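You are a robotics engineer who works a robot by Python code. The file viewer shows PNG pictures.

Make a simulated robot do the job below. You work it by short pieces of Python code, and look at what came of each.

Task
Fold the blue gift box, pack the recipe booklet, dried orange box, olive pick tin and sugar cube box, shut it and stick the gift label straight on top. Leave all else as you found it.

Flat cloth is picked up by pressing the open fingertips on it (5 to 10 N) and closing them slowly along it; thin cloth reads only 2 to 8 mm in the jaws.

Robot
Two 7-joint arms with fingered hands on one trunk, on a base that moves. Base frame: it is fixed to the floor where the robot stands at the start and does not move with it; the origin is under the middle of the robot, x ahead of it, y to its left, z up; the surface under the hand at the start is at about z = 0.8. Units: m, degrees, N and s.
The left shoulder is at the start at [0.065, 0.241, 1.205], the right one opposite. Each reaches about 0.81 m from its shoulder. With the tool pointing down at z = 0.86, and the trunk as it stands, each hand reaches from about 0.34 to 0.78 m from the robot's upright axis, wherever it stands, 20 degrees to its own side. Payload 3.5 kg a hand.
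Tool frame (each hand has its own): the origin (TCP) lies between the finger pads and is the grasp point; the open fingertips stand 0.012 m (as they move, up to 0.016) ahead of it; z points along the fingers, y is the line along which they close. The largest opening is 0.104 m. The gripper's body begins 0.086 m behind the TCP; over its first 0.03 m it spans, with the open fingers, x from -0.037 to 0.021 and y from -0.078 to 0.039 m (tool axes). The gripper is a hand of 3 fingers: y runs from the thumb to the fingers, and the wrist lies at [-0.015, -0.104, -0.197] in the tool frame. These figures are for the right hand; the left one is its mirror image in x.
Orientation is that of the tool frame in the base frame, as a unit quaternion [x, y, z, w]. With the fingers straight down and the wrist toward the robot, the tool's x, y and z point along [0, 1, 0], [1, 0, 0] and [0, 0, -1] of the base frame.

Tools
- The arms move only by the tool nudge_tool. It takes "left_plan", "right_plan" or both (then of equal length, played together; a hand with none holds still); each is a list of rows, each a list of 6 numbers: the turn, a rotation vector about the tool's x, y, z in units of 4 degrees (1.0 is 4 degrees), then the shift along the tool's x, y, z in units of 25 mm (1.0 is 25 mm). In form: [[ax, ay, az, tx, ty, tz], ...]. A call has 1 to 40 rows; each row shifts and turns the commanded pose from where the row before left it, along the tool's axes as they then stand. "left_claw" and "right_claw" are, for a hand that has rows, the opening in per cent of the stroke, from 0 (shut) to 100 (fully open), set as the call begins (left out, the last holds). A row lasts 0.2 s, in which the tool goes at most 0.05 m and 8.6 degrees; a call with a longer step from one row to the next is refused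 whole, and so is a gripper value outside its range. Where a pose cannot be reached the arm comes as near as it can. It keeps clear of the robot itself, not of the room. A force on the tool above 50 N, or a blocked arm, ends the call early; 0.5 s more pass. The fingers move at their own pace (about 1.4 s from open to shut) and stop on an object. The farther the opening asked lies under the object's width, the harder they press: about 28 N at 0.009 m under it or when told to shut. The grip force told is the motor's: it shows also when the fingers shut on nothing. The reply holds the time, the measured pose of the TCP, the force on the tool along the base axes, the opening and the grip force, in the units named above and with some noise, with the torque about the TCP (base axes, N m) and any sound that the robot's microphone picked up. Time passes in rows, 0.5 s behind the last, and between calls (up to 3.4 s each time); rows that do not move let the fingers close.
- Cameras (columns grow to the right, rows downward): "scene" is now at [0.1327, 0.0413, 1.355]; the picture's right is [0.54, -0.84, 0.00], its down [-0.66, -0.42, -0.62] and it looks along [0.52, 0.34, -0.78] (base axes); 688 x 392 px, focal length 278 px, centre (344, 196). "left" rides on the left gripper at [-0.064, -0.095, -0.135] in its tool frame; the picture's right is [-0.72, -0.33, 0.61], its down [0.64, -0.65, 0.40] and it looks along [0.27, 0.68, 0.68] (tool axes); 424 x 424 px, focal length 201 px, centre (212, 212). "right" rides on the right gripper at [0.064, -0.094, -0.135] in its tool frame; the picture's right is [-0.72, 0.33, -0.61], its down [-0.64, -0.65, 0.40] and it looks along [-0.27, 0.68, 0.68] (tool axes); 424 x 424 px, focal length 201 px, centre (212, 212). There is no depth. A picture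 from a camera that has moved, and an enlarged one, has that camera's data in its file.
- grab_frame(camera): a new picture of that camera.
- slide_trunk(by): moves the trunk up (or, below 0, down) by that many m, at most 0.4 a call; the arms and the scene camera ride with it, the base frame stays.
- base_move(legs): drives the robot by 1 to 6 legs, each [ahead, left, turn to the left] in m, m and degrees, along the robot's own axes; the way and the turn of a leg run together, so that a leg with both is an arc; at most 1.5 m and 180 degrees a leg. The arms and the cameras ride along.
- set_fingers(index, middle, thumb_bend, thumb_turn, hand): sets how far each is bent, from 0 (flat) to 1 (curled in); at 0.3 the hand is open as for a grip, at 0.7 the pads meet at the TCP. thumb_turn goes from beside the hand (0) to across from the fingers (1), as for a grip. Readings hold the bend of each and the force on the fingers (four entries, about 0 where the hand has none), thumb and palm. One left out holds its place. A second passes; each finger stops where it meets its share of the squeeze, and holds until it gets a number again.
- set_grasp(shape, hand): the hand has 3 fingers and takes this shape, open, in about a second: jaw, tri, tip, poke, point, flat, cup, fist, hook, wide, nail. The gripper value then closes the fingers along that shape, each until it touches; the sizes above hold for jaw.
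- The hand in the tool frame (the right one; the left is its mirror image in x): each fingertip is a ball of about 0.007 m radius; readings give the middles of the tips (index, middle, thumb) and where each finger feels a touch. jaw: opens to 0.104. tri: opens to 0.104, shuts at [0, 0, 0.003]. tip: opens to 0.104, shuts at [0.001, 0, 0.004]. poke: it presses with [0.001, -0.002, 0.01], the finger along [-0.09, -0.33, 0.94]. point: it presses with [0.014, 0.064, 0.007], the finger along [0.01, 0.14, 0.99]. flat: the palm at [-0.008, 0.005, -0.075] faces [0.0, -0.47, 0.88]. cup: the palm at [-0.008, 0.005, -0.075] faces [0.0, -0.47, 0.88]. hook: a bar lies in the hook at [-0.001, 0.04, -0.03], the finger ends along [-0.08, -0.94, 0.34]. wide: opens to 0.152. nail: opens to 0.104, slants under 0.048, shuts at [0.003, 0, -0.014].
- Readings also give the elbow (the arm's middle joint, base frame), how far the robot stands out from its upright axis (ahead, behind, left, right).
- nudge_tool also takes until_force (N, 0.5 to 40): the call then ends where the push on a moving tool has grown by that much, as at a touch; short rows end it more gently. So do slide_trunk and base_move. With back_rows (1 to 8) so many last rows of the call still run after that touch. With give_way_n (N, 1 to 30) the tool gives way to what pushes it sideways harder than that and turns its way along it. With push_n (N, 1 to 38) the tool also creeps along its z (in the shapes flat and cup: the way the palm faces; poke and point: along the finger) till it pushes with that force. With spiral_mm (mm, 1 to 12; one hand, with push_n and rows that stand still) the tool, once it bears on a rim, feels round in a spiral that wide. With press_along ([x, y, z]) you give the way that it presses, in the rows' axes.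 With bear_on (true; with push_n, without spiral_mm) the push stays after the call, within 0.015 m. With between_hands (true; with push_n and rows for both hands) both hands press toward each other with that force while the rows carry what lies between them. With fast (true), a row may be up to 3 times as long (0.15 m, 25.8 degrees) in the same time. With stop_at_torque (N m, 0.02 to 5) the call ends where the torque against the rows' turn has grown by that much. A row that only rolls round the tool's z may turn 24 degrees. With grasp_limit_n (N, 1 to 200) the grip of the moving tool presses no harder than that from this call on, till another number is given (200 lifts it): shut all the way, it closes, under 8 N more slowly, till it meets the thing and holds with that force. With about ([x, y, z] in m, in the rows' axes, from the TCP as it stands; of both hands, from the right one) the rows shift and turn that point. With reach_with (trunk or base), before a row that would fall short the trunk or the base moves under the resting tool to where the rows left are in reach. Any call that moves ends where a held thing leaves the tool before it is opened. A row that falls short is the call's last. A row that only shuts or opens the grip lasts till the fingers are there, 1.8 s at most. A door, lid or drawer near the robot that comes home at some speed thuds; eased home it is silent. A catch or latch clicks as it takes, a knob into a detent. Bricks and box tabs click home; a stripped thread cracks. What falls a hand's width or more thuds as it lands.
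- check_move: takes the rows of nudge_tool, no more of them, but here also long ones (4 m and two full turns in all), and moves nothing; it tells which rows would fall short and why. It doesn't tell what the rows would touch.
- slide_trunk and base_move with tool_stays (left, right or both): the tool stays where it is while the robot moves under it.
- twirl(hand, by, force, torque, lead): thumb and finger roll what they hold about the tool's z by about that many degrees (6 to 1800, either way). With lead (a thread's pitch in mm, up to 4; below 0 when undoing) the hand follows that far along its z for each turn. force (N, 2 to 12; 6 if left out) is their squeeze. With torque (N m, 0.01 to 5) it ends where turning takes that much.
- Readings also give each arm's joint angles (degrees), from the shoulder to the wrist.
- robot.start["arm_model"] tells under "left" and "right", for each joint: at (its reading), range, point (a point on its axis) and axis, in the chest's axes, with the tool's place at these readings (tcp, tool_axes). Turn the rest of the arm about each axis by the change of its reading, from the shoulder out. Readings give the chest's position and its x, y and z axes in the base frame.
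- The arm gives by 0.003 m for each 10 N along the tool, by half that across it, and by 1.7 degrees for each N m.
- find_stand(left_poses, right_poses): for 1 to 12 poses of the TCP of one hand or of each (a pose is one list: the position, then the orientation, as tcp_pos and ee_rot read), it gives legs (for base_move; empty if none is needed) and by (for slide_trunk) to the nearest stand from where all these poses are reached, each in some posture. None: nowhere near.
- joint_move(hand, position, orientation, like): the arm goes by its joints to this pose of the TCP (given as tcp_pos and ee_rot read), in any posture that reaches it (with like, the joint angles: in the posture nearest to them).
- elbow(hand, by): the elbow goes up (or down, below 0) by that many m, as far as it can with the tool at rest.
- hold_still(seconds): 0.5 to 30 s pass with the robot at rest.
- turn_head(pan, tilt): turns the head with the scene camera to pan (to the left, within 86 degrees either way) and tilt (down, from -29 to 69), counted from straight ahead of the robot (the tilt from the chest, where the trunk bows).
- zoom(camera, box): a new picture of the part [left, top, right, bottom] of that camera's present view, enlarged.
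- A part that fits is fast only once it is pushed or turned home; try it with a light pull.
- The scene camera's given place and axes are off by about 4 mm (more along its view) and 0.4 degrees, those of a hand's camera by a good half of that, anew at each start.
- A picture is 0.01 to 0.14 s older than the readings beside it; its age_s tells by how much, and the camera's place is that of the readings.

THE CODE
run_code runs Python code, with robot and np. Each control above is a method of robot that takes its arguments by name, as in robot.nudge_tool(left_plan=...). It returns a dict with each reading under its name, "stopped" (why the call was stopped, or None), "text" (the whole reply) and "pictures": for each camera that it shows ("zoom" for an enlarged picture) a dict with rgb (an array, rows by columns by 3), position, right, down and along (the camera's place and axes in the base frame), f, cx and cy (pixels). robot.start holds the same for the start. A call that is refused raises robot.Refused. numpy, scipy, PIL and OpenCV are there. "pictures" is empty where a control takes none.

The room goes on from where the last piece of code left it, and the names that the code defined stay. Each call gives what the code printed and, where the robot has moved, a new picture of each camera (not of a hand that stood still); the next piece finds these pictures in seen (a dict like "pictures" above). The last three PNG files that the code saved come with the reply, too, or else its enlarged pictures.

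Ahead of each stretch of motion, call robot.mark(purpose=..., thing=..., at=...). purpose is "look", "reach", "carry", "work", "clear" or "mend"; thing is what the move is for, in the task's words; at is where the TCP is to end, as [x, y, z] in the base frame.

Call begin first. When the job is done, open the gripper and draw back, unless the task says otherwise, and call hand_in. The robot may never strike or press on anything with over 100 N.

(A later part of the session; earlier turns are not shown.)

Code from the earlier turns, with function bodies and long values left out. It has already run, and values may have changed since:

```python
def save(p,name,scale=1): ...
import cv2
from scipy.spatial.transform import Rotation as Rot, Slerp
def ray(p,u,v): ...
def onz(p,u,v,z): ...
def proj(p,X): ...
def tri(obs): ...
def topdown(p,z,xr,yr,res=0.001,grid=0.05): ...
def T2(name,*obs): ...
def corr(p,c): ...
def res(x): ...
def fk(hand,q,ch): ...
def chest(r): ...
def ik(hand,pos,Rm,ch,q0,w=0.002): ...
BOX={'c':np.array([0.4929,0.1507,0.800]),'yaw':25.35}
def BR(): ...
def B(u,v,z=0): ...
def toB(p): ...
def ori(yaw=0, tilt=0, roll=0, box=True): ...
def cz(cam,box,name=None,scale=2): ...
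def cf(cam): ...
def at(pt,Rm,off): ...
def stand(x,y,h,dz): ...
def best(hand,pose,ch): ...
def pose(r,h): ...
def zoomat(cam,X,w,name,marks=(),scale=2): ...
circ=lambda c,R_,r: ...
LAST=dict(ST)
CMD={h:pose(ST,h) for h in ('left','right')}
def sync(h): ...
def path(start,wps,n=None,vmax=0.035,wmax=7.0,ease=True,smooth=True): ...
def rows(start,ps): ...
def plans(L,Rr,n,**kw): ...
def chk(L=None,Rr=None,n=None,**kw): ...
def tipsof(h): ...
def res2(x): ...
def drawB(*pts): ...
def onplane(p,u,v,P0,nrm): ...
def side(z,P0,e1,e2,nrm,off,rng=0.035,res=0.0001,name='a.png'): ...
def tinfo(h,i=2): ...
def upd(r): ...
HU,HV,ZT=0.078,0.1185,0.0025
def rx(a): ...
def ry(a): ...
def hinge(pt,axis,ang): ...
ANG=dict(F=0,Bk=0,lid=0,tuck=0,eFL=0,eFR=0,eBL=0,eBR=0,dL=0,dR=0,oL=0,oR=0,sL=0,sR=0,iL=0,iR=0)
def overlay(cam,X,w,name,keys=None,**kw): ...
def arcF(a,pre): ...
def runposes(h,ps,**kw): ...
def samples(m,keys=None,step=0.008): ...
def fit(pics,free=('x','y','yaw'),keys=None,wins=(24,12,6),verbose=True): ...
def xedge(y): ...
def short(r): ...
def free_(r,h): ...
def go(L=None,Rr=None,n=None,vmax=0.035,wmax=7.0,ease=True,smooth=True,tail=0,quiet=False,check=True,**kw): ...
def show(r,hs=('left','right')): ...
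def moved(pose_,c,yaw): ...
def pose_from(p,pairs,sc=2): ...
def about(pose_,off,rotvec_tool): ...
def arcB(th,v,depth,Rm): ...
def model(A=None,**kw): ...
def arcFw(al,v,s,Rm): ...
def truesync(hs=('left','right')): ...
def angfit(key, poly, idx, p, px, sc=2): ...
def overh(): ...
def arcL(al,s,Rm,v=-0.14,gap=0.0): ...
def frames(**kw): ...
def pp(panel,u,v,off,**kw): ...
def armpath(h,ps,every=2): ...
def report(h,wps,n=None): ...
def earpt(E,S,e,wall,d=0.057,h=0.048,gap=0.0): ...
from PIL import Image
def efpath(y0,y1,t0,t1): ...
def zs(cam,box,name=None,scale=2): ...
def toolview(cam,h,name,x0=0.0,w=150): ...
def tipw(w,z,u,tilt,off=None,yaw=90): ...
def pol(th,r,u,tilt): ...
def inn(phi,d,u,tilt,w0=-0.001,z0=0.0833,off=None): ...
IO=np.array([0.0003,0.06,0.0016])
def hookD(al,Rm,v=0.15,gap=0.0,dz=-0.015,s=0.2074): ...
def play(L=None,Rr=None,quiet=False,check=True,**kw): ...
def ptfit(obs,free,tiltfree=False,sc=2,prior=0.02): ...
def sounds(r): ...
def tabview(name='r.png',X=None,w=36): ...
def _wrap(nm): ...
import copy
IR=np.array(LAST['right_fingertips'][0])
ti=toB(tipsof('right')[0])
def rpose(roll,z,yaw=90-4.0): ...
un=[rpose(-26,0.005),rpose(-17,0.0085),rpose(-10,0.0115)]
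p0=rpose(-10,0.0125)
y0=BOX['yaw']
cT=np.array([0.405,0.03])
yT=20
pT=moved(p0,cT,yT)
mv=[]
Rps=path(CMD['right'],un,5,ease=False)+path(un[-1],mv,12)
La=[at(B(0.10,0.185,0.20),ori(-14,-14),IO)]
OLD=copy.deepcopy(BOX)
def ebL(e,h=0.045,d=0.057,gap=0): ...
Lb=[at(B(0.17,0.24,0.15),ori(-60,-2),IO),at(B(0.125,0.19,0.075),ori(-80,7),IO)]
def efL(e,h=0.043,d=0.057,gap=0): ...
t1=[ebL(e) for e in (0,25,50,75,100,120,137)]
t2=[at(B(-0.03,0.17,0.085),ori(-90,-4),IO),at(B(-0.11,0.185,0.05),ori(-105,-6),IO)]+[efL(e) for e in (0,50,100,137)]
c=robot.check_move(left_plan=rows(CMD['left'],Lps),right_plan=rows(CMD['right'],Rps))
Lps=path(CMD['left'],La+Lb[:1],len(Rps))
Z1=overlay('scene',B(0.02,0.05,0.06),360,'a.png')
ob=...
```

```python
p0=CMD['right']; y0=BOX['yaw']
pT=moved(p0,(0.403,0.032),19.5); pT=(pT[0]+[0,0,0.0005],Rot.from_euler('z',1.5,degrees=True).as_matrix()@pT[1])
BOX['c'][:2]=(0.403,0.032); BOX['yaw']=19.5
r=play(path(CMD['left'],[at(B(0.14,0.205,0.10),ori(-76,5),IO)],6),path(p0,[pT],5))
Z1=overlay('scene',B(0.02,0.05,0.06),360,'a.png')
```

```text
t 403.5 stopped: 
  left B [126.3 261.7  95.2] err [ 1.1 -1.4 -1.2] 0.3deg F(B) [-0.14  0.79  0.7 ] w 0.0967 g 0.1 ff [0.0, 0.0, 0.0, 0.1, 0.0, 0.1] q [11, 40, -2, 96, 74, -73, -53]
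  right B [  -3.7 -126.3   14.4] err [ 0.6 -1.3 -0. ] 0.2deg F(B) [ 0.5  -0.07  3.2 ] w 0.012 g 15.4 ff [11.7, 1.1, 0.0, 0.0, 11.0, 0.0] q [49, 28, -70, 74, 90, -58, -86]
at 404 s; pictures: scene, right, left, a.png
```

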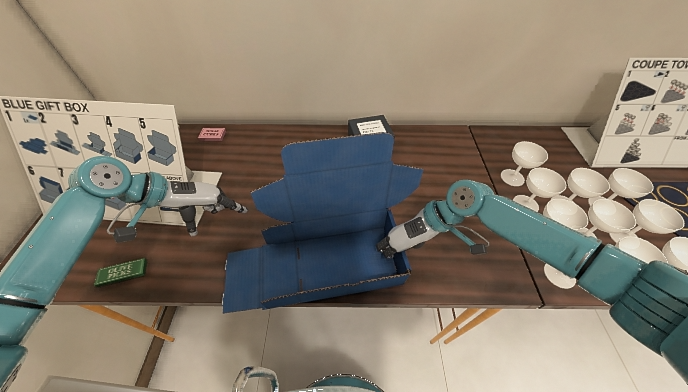

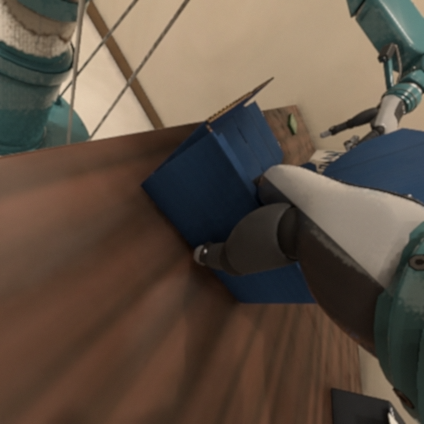

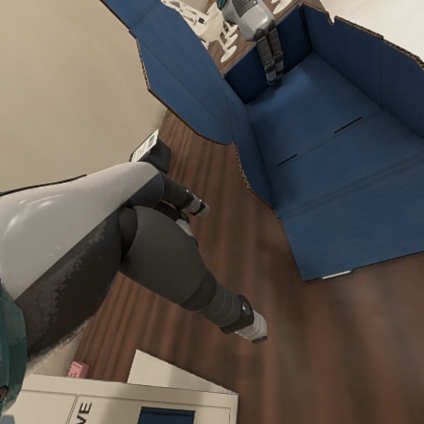

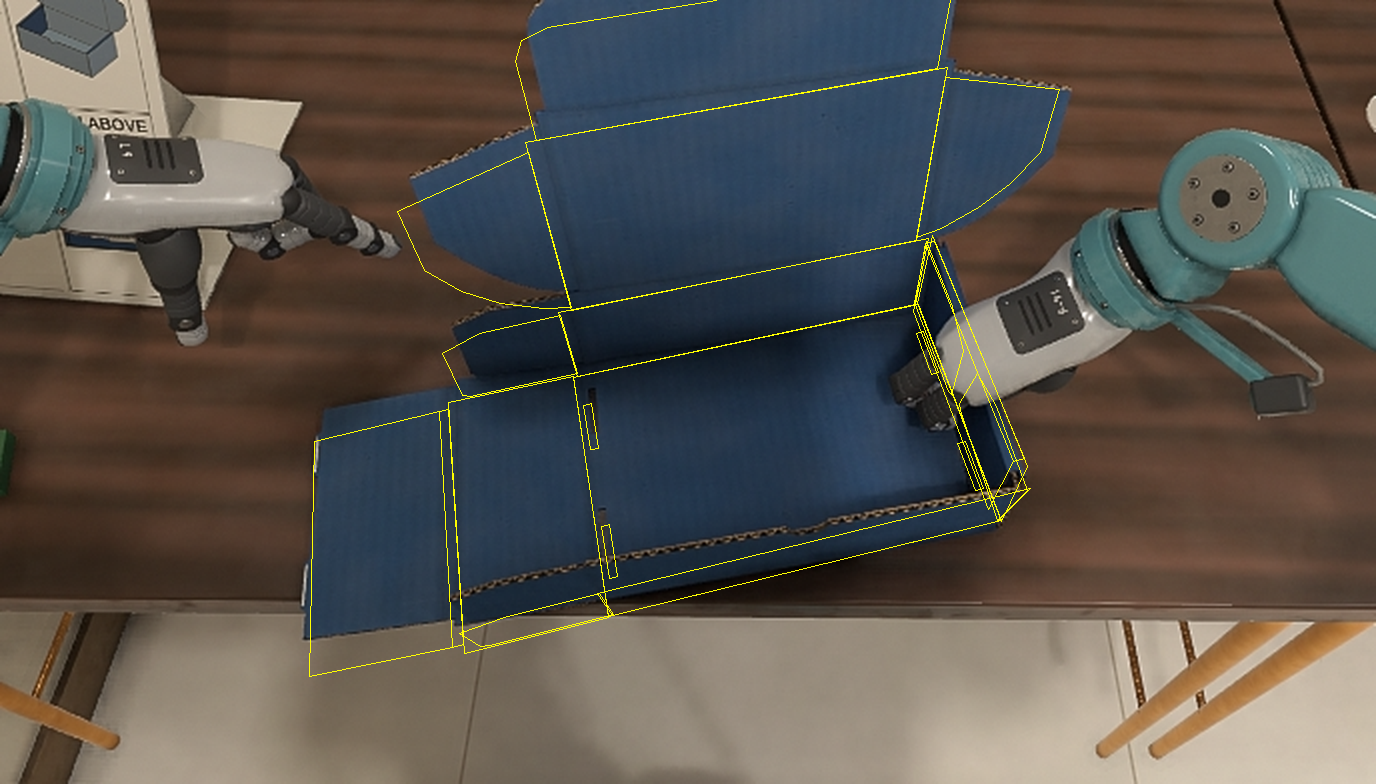

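```python
ob=[(Z1,'iL',-.071,.2826,0,(305,638)),(Z1,'iL',.071,.2826,0,(326,408)),(Z1,'base',.0565,.1125,0,(592,389)),(Z1,'base',-.025,.1125,0,(602,509)),(Z1,'base',-.081,-.1195,0.001,(997,527)),
(Z1,'dR',.275,-.178,0,(1070,93)),(Z1,'dL',.275,.178,0,(411,178)),(Z1,'eFL',-.1383,.1888,0,(452,599))]
ptfit(ob,('x','y','yaw','Bk','F')); overh()
pv=B(-0.004,-0.114); c0=BOX['c'].copy(); y0=BOX['yaw']
w=[at(B(0.112,0.172,0.055),ori(-82,8),IO),ebL(0,d=0.042,h=0.04,gap=0.004)]
dy=3.6
BOX['c'][:]=pv+Rot.from_euler('z',dy,degrees=True).apply(c0-pv); BOX['yaw']=y0+dy; overh()
w2=[ebL(4,d=0.042,h=0.04)]
robot.mark(purpose='work',thing='blue gift box: left back ear',at=[float(x) for x in w2[-1][0]])
ps=path(CMD['left'],w,6); ps=ps+path(ps[-1],w2,4)
r=play(ps,None); tinfo('left')
Z1=overlay('scene',B(0.02,0.05,0.06),360,'a.png')
```

```text
{'x': 407.9, 'y': 32.6, 'yaw': 16.1, 'Bk': 88.0, 'F': 83.5} res [1, -1, -1, 1, 0, -2, 0, -2, 2, 4, 1, -3, -1, 1, -2, 0]
baseFL [0.3   0.125] overhang -0.004; wingL [0.261 0.285] overhang 0.019; baseFR [ 0.366 -0.103] overhang -0.048; wingR [ 0.418 -0.259] overhang -0.084; 
baseFL [0.288 0.116] overhang 0.009; wingL [0.239 0.273] overhang 0.042; baseFR [ 0.367 -0.107] overhang -0.049; wingR [ 0.429 -0.259] overhang -0.096; 
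t 406.4 stopped: 
  left B [ 77.9 218.4  35.4] err [ 0.9  1.4 -0.3] 0.2deg F(B) [-0.67 -0.08  0.1 ] w 0.0966 g 0.0 ff [0.2, 0.0, 0.1, 0.0, 0.1, 0.1] q [4, 34, -6, 96, 72, -66, -61]
left tips [[87.0, 162.7, 40.3], [85.3, 230.1, 81.6], [68.6, 276.3, 26.1]] touch None
at 407 s; pictures: scene, left, a.png
```

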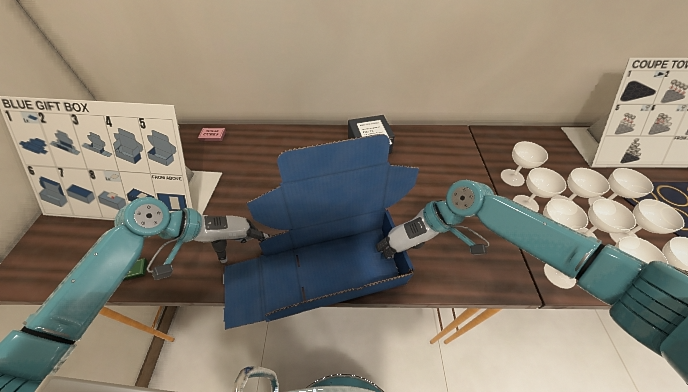

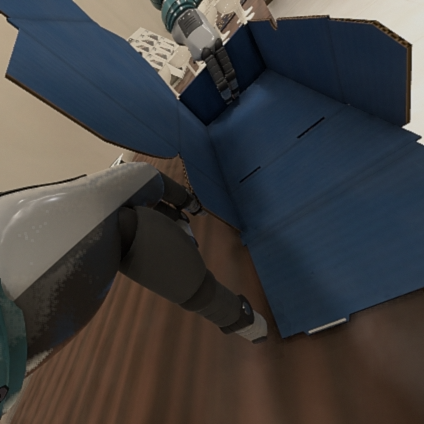

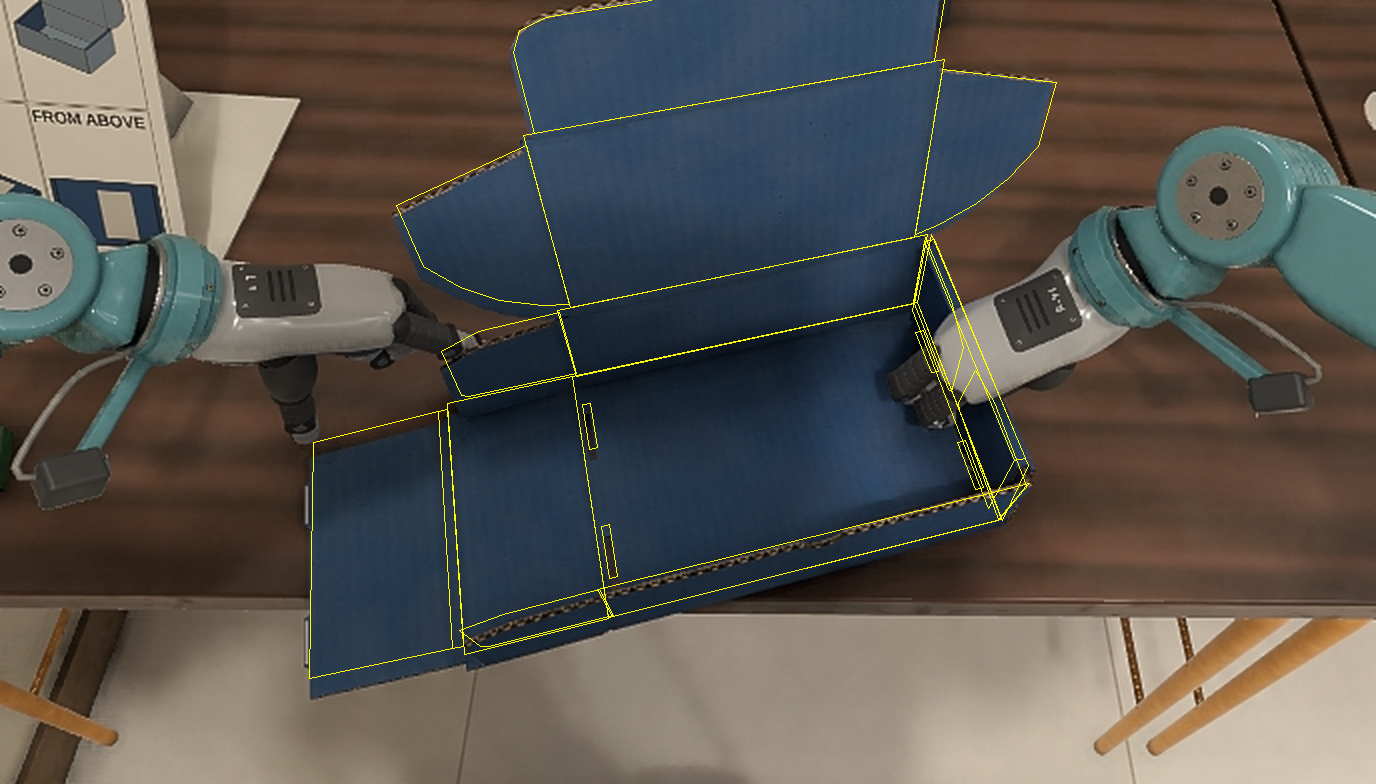

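```python
ob=[(Z1,'iL',-.071,.2826,0,(310,696)),(Z1,'oL',-.0785,.1993,0,(467,668)),(Z1,'base',-.081,-.1195,0.001,(1002,528)),
(Z1,'dR',.275,-.178,0,(1056,84)),(Z1,'dL',.275,.178,0,(394,215)),(Z1,'eFL',-.1383,.1888,0,(465,643)),(Z1,'iL',.071,.2826,0,(313,459))]
ZL=cz('left',[150,0,424,274],'r.png')
ptfit(ob,('x','y','yaw','Bk','F'),True); overh(); tinfo('right')
Z1=overlay('scene',B(0.02,0.05,0.06),360,'a.png')
zoomat('right',B(-0.02,-0.12,0.02),250,'b.png',[model()[k] for k in('base','oR','F')])
```

```text
{'x': 397.4, 'y': 29.8, 'yaw': 20.8, 'Bk': 87.3, 'F': 85.1, 'roll': 0.3, 'pitch': -0.6, 'dz': -1.3} res [1, 0, 1, 0, 5, 0, -2, 0, 1, 0, -1, 0, -3, -3]
baseFL [0.282 0.113] overhang 0.015; wingL [0.231 0.269] overhang 0.051; baseFR [ 0.366 -0.109] overhang -0.048; wingR [ 0.431 -0.26 ] overhang -0.098; 
right tips [[-6.7, -108.5, 12.1], [9.2, -106.6, 14.7], [-0.6, -127.9, 12.9]] touch [[-7.7, -113.2, 11.1], [8.7, -113.4, 14.6], [0.9, -121.5, 13.1]]
at 411 s; pictures: r.png, a.png, b.png
```

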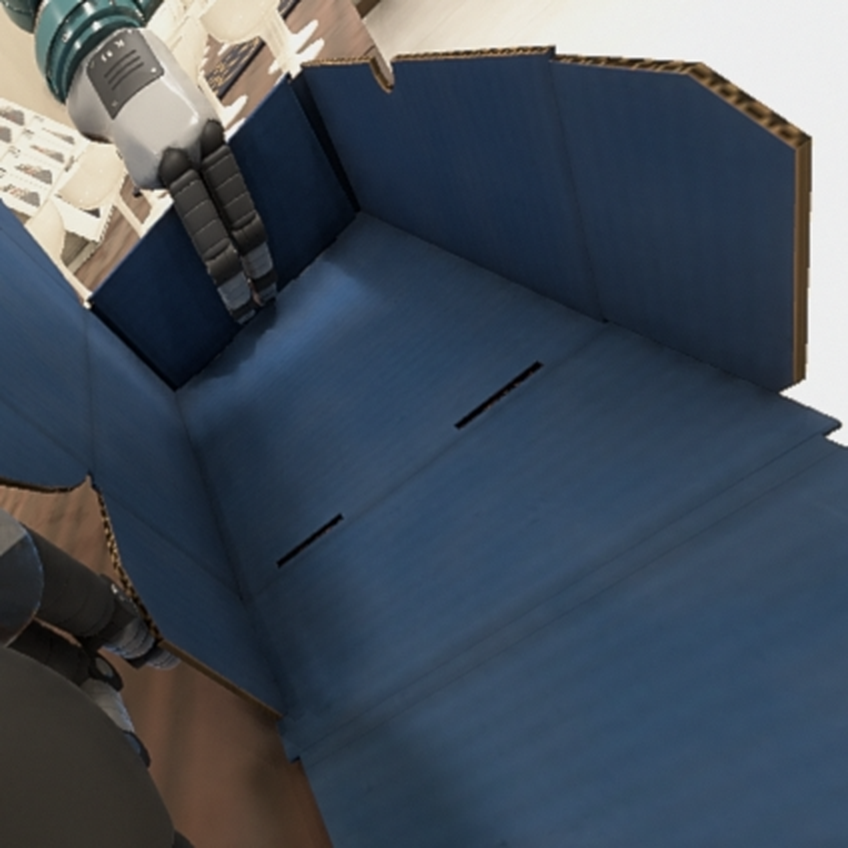

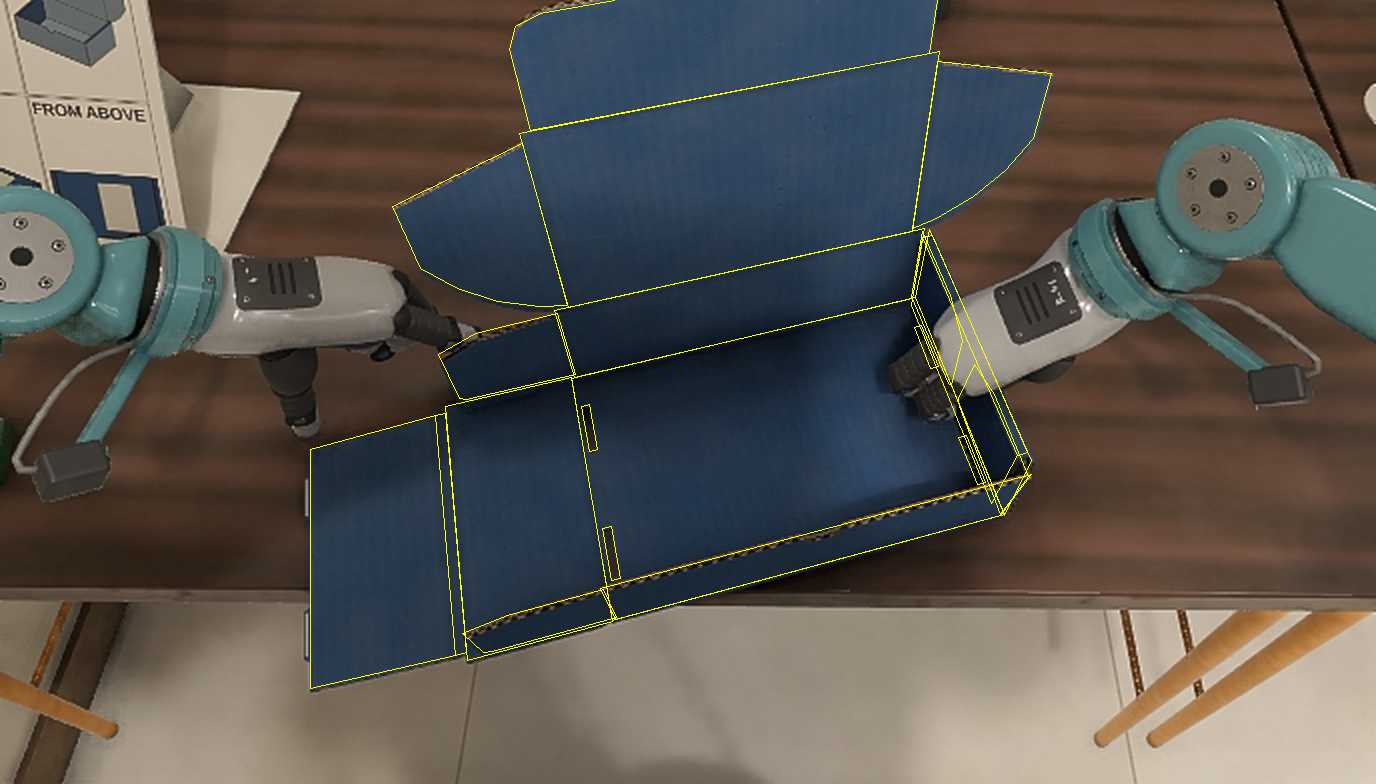

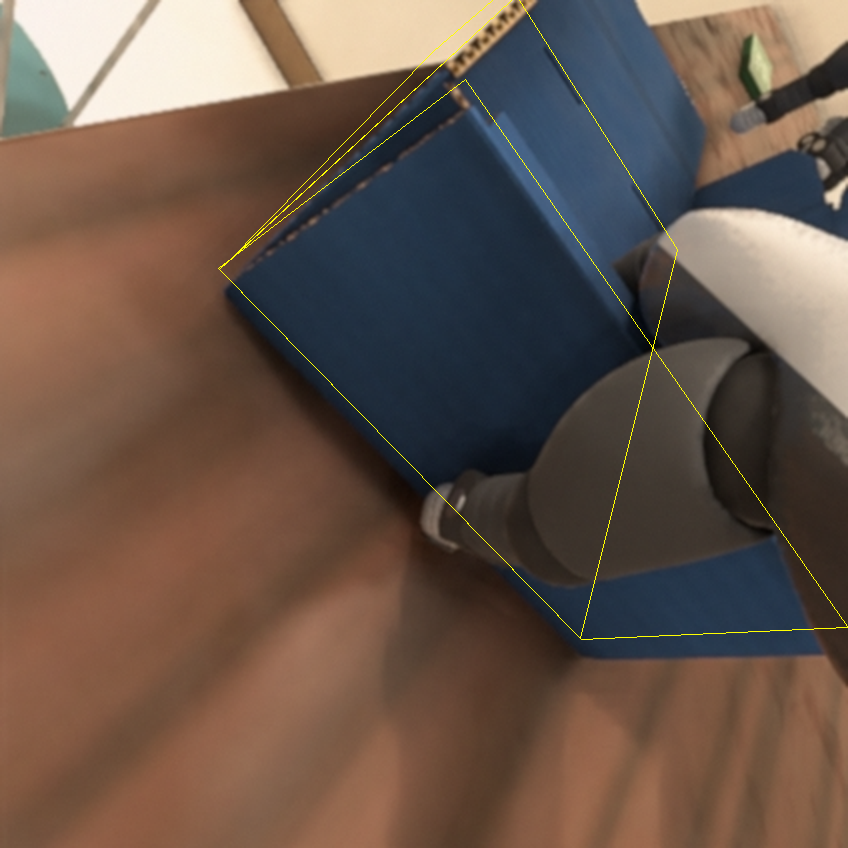

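```python
FO=np.array([-0.0025,0.059,0.0035])
p0=CMD['right']
w=[(p0[0]+[0,0,0.005],p0[1]),at(B(0,-0.052,0.021),ori(90,-5,0),FO),at(B(0,-0.046,0.014),ori(90,-8),FO)]
robot.mark(purpose='work',thing='blue gift box: hold the base down',at=[float(x) for x in w[-1][0]])
r=play(None,[p0,p0]+path(p0,w,7),right_claw=100); tinfo('right')
def press(h,F,n=5,bear=True,**kw):
    dn=CMD[h][1].T@np.array([0,0,-1.])
    r=upd(robot.nudge_tool(**{h+'_plan':[[0.]*6]*n},push_n=F,bear_on=bear,press_along=[float(x) for x in dn],**kw)); sync(h); show(r,[h]); tinfo(h); return r
r=press('right',17)
Z1=overlay('scene',B(0.02,0.05,0.06),360,'a.png')
```

```text
t 418.0 stopped: 
  right B [  -2.5 -105.3   26.5] err [ 0.  -1.4  0.8] 0.1deg F(B) [-1.09  0.52  0.5 ] w 0.0964 g 0.0 ff [0.0, 0.0, 0.0, 0.0, 0.1, 0.0] q [57, 21, -77, 72, 85, -65, -70]
right tips [[-7.6, -47.6, 15.6], [8.5, -48.0, 13.9], [-1.9, -164.6, 33.5]] touch None
t 419.6 stopped: 
  right B [  -0.4 -103.2   20.3] err [0. 0. 0.] 0.0deg Fmean(B) [-1.85 -2.07 12.15] w 0.0957 g 0.1 ff [0.0, 16.9, 0.0, 0.1, 0.0, 0.0] q [56, 21, -76, 70, 87, -64, -73]
right tips [[-5.7, -45.2, 11.1], [9.1, -47.5, 10.6], [-1.7, -163.1, 25.1]] touch [None, [7.5, -44.5, 3.4], None]
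at 420 s; pictures: scene, right, left, a.png
```

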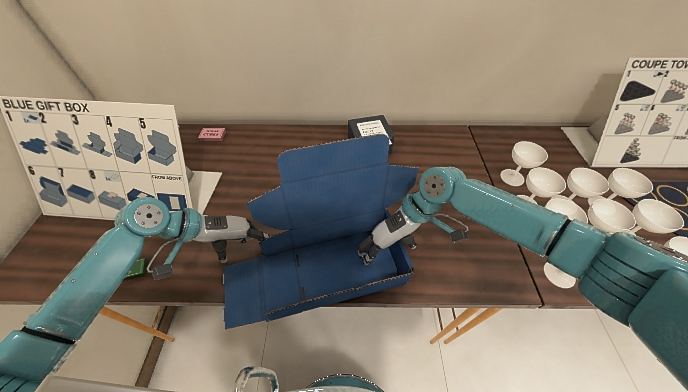

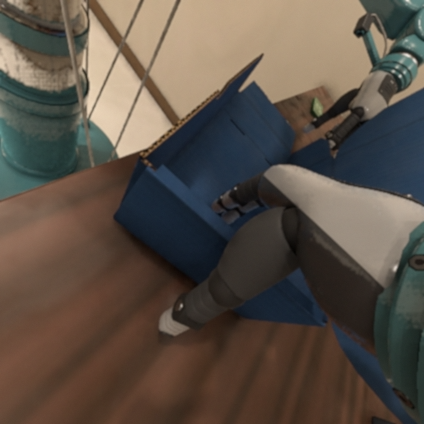

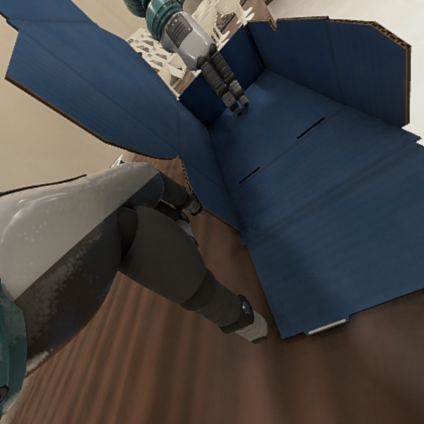

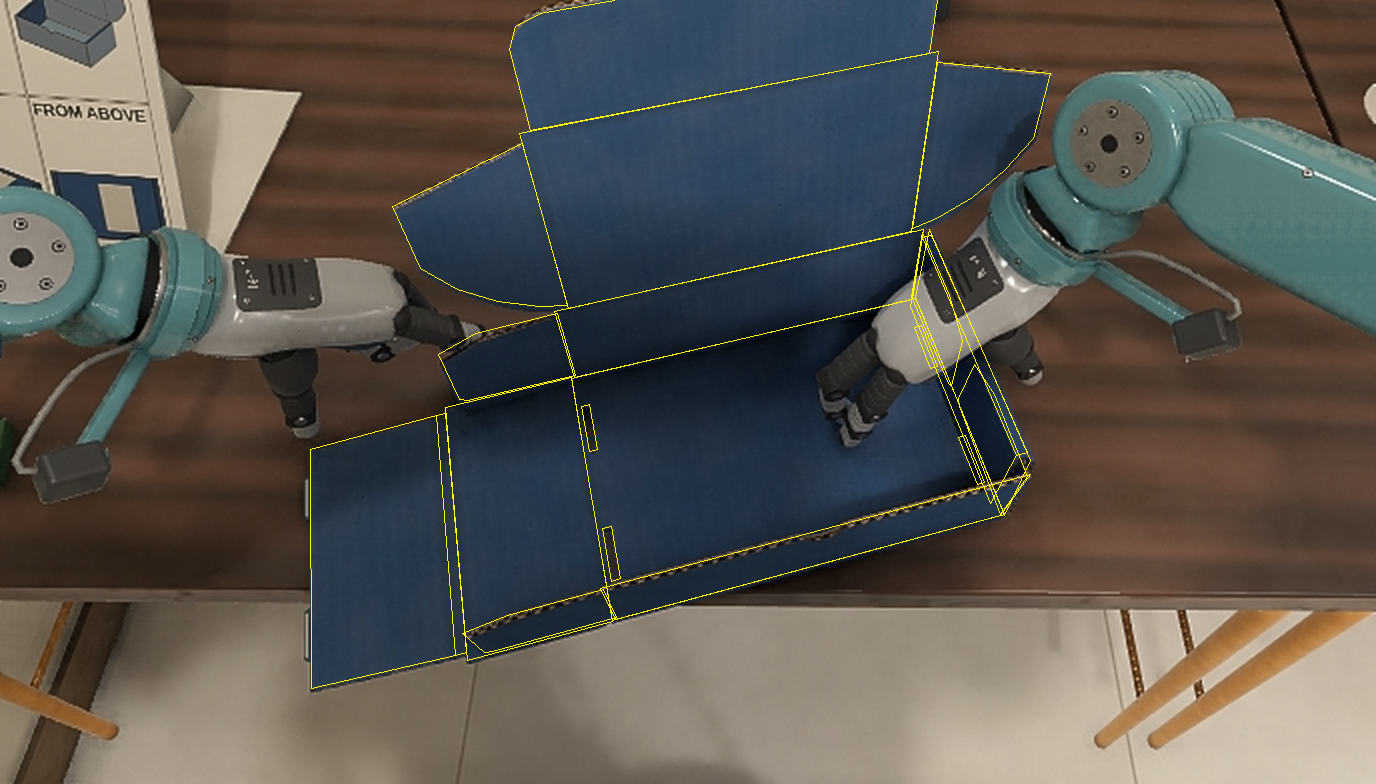

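```python
t1=[ebL(e,d=0.054) for e in (8,28,50,75,100,118,133)]
t2=[at(B(0.012,0.112,0.068),ori(-64,-1),IO),at(B(-0.032,0.17,0.085),ori(-86,-4),IO),at(B(-0.09,0.208,0.078),ori(-102,-6),IO),at(B(-0.111,0.186,0.05),ori(-105,-6),IO)]
t3=[efL(e,d=0.055) for e in (0,25,50,75,100,118,133)]
robot.mark(purpose='work',thing='blue gift box: left back ear',at=[float(x) for x in t1[-1][0]])
r=go(t1,None,vmax=0.02,wmax=5); tinfo('left')
Z1=overlay('scene',B(0.0,0.1,0.05),230,'b.png',keys=['base','eBL','eFL'],eBL=133)
robot.mark(purpose='work',thing='blue gift box: left front ear',at=[float(x) for x in t3[-1][0]])
r=go(t2+t3,None,vmax=0.022,wmax=6); tinfo('left')
ANG.update(eBL=75,eFL=133)
Z1=overlay('scene',B(0.02,0.05,0.06),360,'a.png')
```

```text
t 423.7 stopped: 
  left B [  0.8 136.   51.3] err [ 0.1 -0.   0.3] 0.4deg F(B) [-0.1   0.57  0.5 ] w 0.1003 g 0.0 ff [0.8, 0.0, 0.0, 0.0, 0.0, 0.0] q [-8, 16, -12, 123, 23, -72, -16]
left tips [[32.3, 89.4, 48.1], [6.1, 144.4, 98.5], [-32.1, 185.5, 50.0]] touch [[39.7, 83.9, 45.4], None, None]
t 428.8 stopped: 
  left B [-24.1 143.   53.3] err [ 0.4 -1.3 -0.9] 0.2deg F(B) [ 0.32 -0.01 -0.3 ] w 0.0956 g 0.1 ff [0.7, 0.1, 0.1, 0.0, 0.1, 0.0] q [4, 28, -20, 116, 53, -82, -49]
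left tips [[-34.1, 89.5, 48.0], [-15.0, 142.8, 100.7], [-13.9, 201.5, 55.3]] touch [[-39.6, 82.9, 49.5], None, None]
at 429 s; pictures: scene, left, b.png, a.png
```

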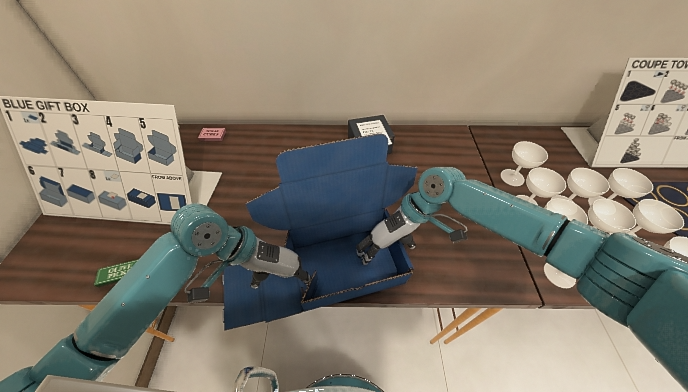

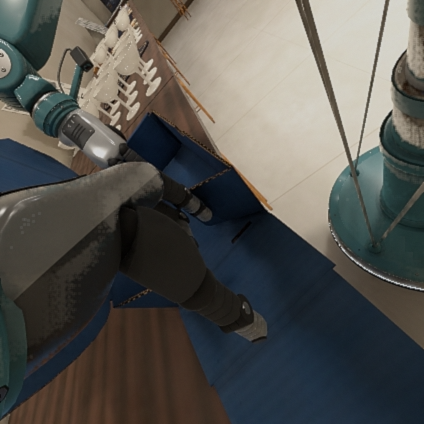

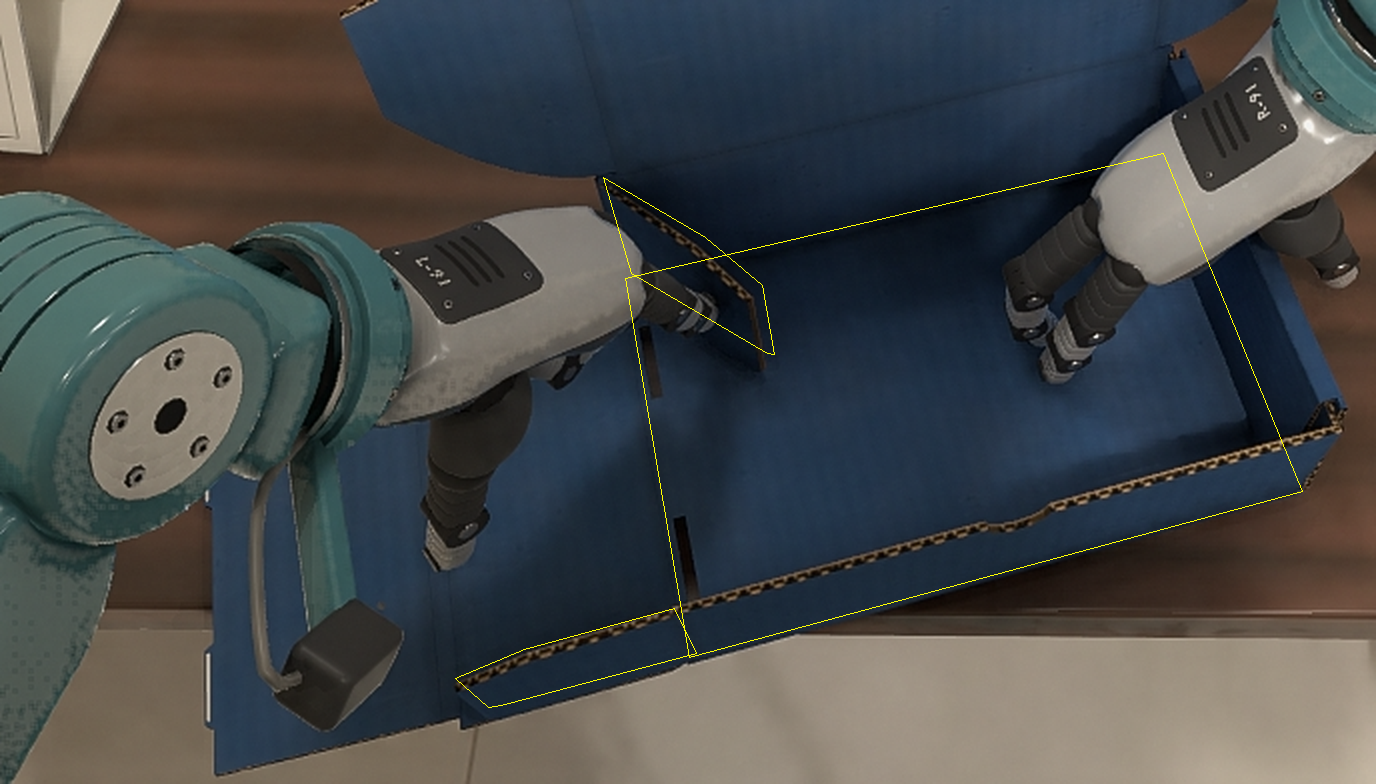

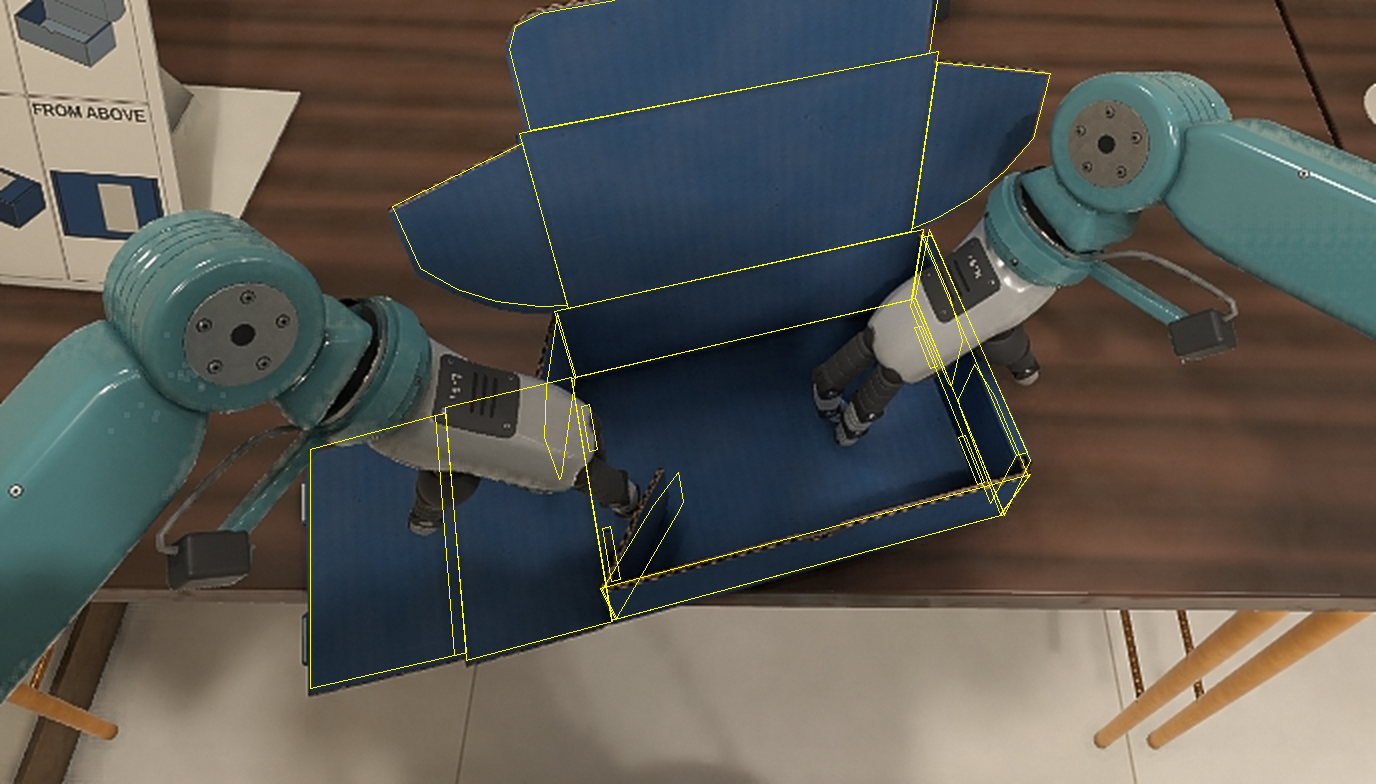

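```python
t4=[efL(140,d=0.055),efL(147,d=0.055)]
def ebL2(e,h=0.045,d=0.054): return at(earpt('B','L',e,ANG['Bk'],d=d,h=h),ori(-70+14*(e-70)/75,0),IO)
t5=[at(B(-0.025,0.095,0.058),ori(-92,-2),IO),at(B(-0.008,0.135,0.062),ori(-80,-1),IO),at(B(0.003,0.163,0.055),ori(-73,0),IO),at(B(0.024,0.158,0.049),ori(-70,0),IO)]+[ebL2(e) for e in (78,100,120,134,145)]
robot.mark(purpose='work',thing='blue gift box: left ears',at=[float(x) for x in t5[-1][0]])
ps=path(CMD['left'],t4,3); ps=ps+path(ps[-1],t5,vmax=0.022)
r=play(ps,None); tinfo('left')
ANG.update(eBL=137,eFL=76)
Z1=overlay('scene',B(0.0,0.1,0.05),230,'a.png',keys=['base','eBL','eFL','iL','oL'])
```

```text
t 432.9 stopped: 
  left B [  7.3 127.   51.5] err [0.1 0.4 0.6] 0.5deg F(B) [-0.98 -0.05 -0.3 ] w 0.0918 g 0.0 ff [0.9, 0.0, 0.0, 0.1, 0.0, 0.0] q [-6, 13, -12, 122, 21, -73, -17]
left tips [[38.9, 78.9, 49.2], [12.7, 135.3, 98.7], [-26.5, 175.9, 50.6]] touch [[47.0, 76.3, 44.2], None, None]
at 433 s; pictures: scene, left, a.png
```

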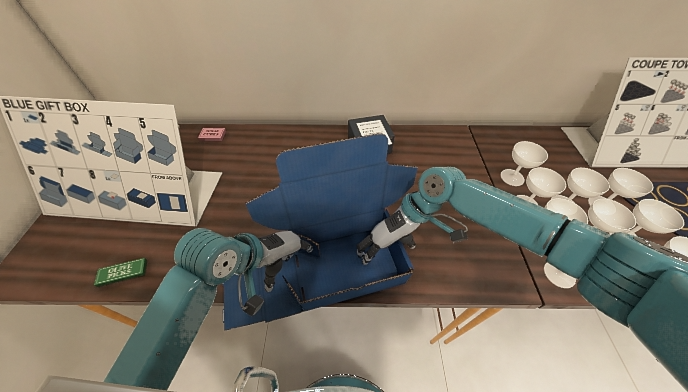

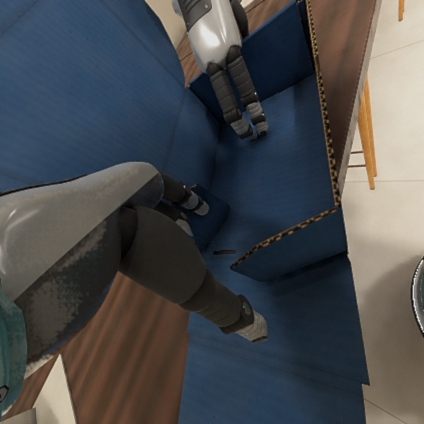

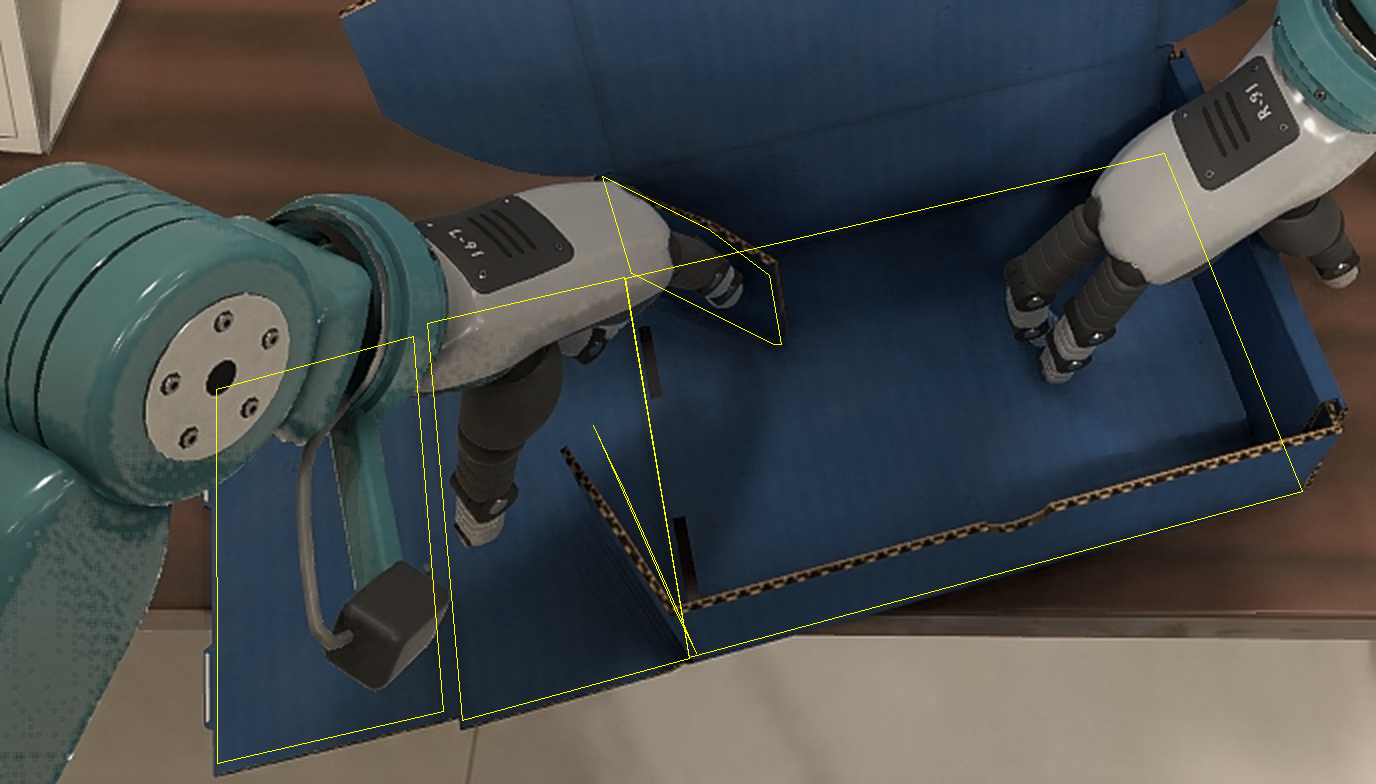

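```python
r=upd(robot.hold_still(seconds=5))
BOX['c'][:]=B(-0.002,0.0,0)
FML=np.array([0.0025,0.041,0.0045])
def tipL(w,z,u,tilt,yaw=-90): return at(B(u,HV+w,z),ori(yaw,tilt),FML)
def polL(th,r,u,tilt): return tipL(r*np.cos(np.radians(th)),ZT+r*np.sin(np.radians(th)),u,tilt)
def innL(phi,d,u,tilt,w0=-0.001,z0=0.0833):
    a=np.radians(phi); return tipL(w0-d*np.sin(a)+0.010*np.cos(a),z0+d*np.cos(a)+0.010*np.sin(a),u,tilt)
Lw=[at(B(0.02,0.10,0.07),ori(-62,3),IO),at(B(0.008,0.145,0.105),ori(-72,14),IO),at(B(-0.03,0.24,0.10),ori(-86,34),IO),tipL(0.19,0.028,-0.058,45)]
sc=[tipL(0.184,-0.015,-0.058,47),tipL(0.166,-0.035,-0.058,47),tipL(0.147,-0.031,-0.057,47),polL(0,0.143,-0.057,47),polL(18,0.142,-0.053,47),polL(36,0.141,-0.04,46)]
sc2=[polL(55,0.14,-0.024,45),polL(70,0.14,-0.012,44),innL(0,0.058,-0.003,42),innL(20,0.059,0,40),innL(40,0.06,0,37),innL(60,0.06,0,34),innL(85,0.06,0,27),innL(100,0.06,0,21),innL(115,0.06,0,17),innL(128,0.06,0,14)]
chk(Lw+sc,None,n=36); report('left',Lw+sc+sc2); chk(Lw+sc+sc2,None,n=40)
for p_ in sc[:3]:
    q=p_[0]+p_[1]@np.array([0.0106,0.0418,0.0047]); print(np.round(q,3),xedge(q[1])-q[0])
```

```text
every row is in reach
left fingertips at the last pose, as now bent (base frame): [[0.274, 0.225, 0.891], [0.257, 0.298, 0.889], [0.247, 0.298, 0.816]]
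[ -8  17 -12 124  26 -72 -18] elbow [0.01 0.32 0.99] wrist [0.27 0.24 1.05] 0
[-20  27   5 128  58 -63 -41] elbow [-0.04  0.38  1.03] wrist [0.24 0.33 1.06] 0
[-25  23  23 111  94 -74 -82] elbow [-0.07  0.37  1.03] wrist [0.2  0.44 1.  ] 0
[ -22   25   26   81  111  -92 -111] elbow [-0.05  0.38  1.03] wrist [0.16 0.52 0.91] 0
[  -2   26   15   37  109 -101 -138] elbow [0.04 0.38 1.01] wrist [0.16 0.52 0.8 ] 0
[ -16   24   17   71  114  -92 -119] elbow [-0.02  0.37  1.02] wrist [0.18 0.49 0.86] 0
[ -20   25   17   95  114  -82 -101] elbow [-0.04  0.37  1.03] wrist [0.22 0.45 0.94] 0
[-13  23   9 106 103 -72 -85] elbow [-0.01  0.36  1.01] wrist [0.27 0.38 0.99] 0
[ -5  20  -4 109  77 -66 -68] elbow [0.03 0.34 1.  ] wrist [0.31 0.3  1.01] 0
[ -1  21 -11 109  61 -69 -58] elbow [0.05 0.34 1.  ] wrist [0.32 0.27 1.01] 0
every row is in reach
left fingertips at the last pose, as now bent (base frame): [[0.372, 0.08, 0.855], [0.358, 0.143, 0.893], [0.335, 0.179, 0.832]]
[0.242 0.294 0.785] 0.03738260282311384
[0.248 0.277 0.765] 0.0326513783835069
[0.256 0.259 0.769] 0.02668750605659881
at 442 s; pictures: scene
```

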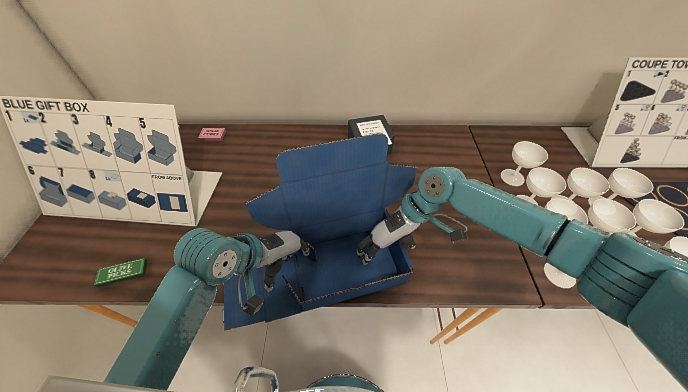

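```python
col=np.array([[0.16,0.52,z] for z in np.linspace(0,0.8,9)])
for cam,nm in (('scene','a.png'),('right','r.png')):
    p=cf(cam); im=np.ascontiguousarray(np.array(Image.fromarray(p['rgb']).resize((p['rgb'].shape[1]*2,p['rgb'].shape[0]*2),Image.LANCZOS)))
    uv=proj(p,col)*2; print(cam,np.round(uv).tolist())
    for q in uv: cv2.drawMarker(im,(int(q[0]),int(q[1])),(255,0,0),cv2.MARKER_CROSS,10,1)
    Image.fromarray(im).save(nm)
p=cf('scene'); print([np.round(onz(p,*px,zz),2) for px in((40,378),(150,386)) for zz in (0,0.4,0.7,1.2)])
```

```text
scene [[452.0, 769.0], [435.0, 765.0], [415.0, 760.0], [392.0, 755.0], [365.0, 749.0], [333.0, 741.0], [293.0, 732.0], [243.0, 721.0], [180.0, 706.0]]
right [[330.0, 365.0], [345.0, 349.0], [363.0, 331.0], [383.0, 310.0], [406.0, 285.0], [434.0, 255.0], [468.0, 220.0], [510.0, 176.0], [562.0, 121.0]]
[array([0.1 , 1.33, 0.  ]), array([0.11, 0.96, 0.4 ]), array([0.11, 0.68, 0.7 ]), array([0.12, 0.22, 1.2 ]), array([0.12, 0.84, 0.  ]), array([0.12, 0.61, 0.4 ]), array([0.12, 0.43, 0.7 ]), array([0.12, 0.14, 1.2 ])]
at 446 s; pictures: a.png, r.png
```

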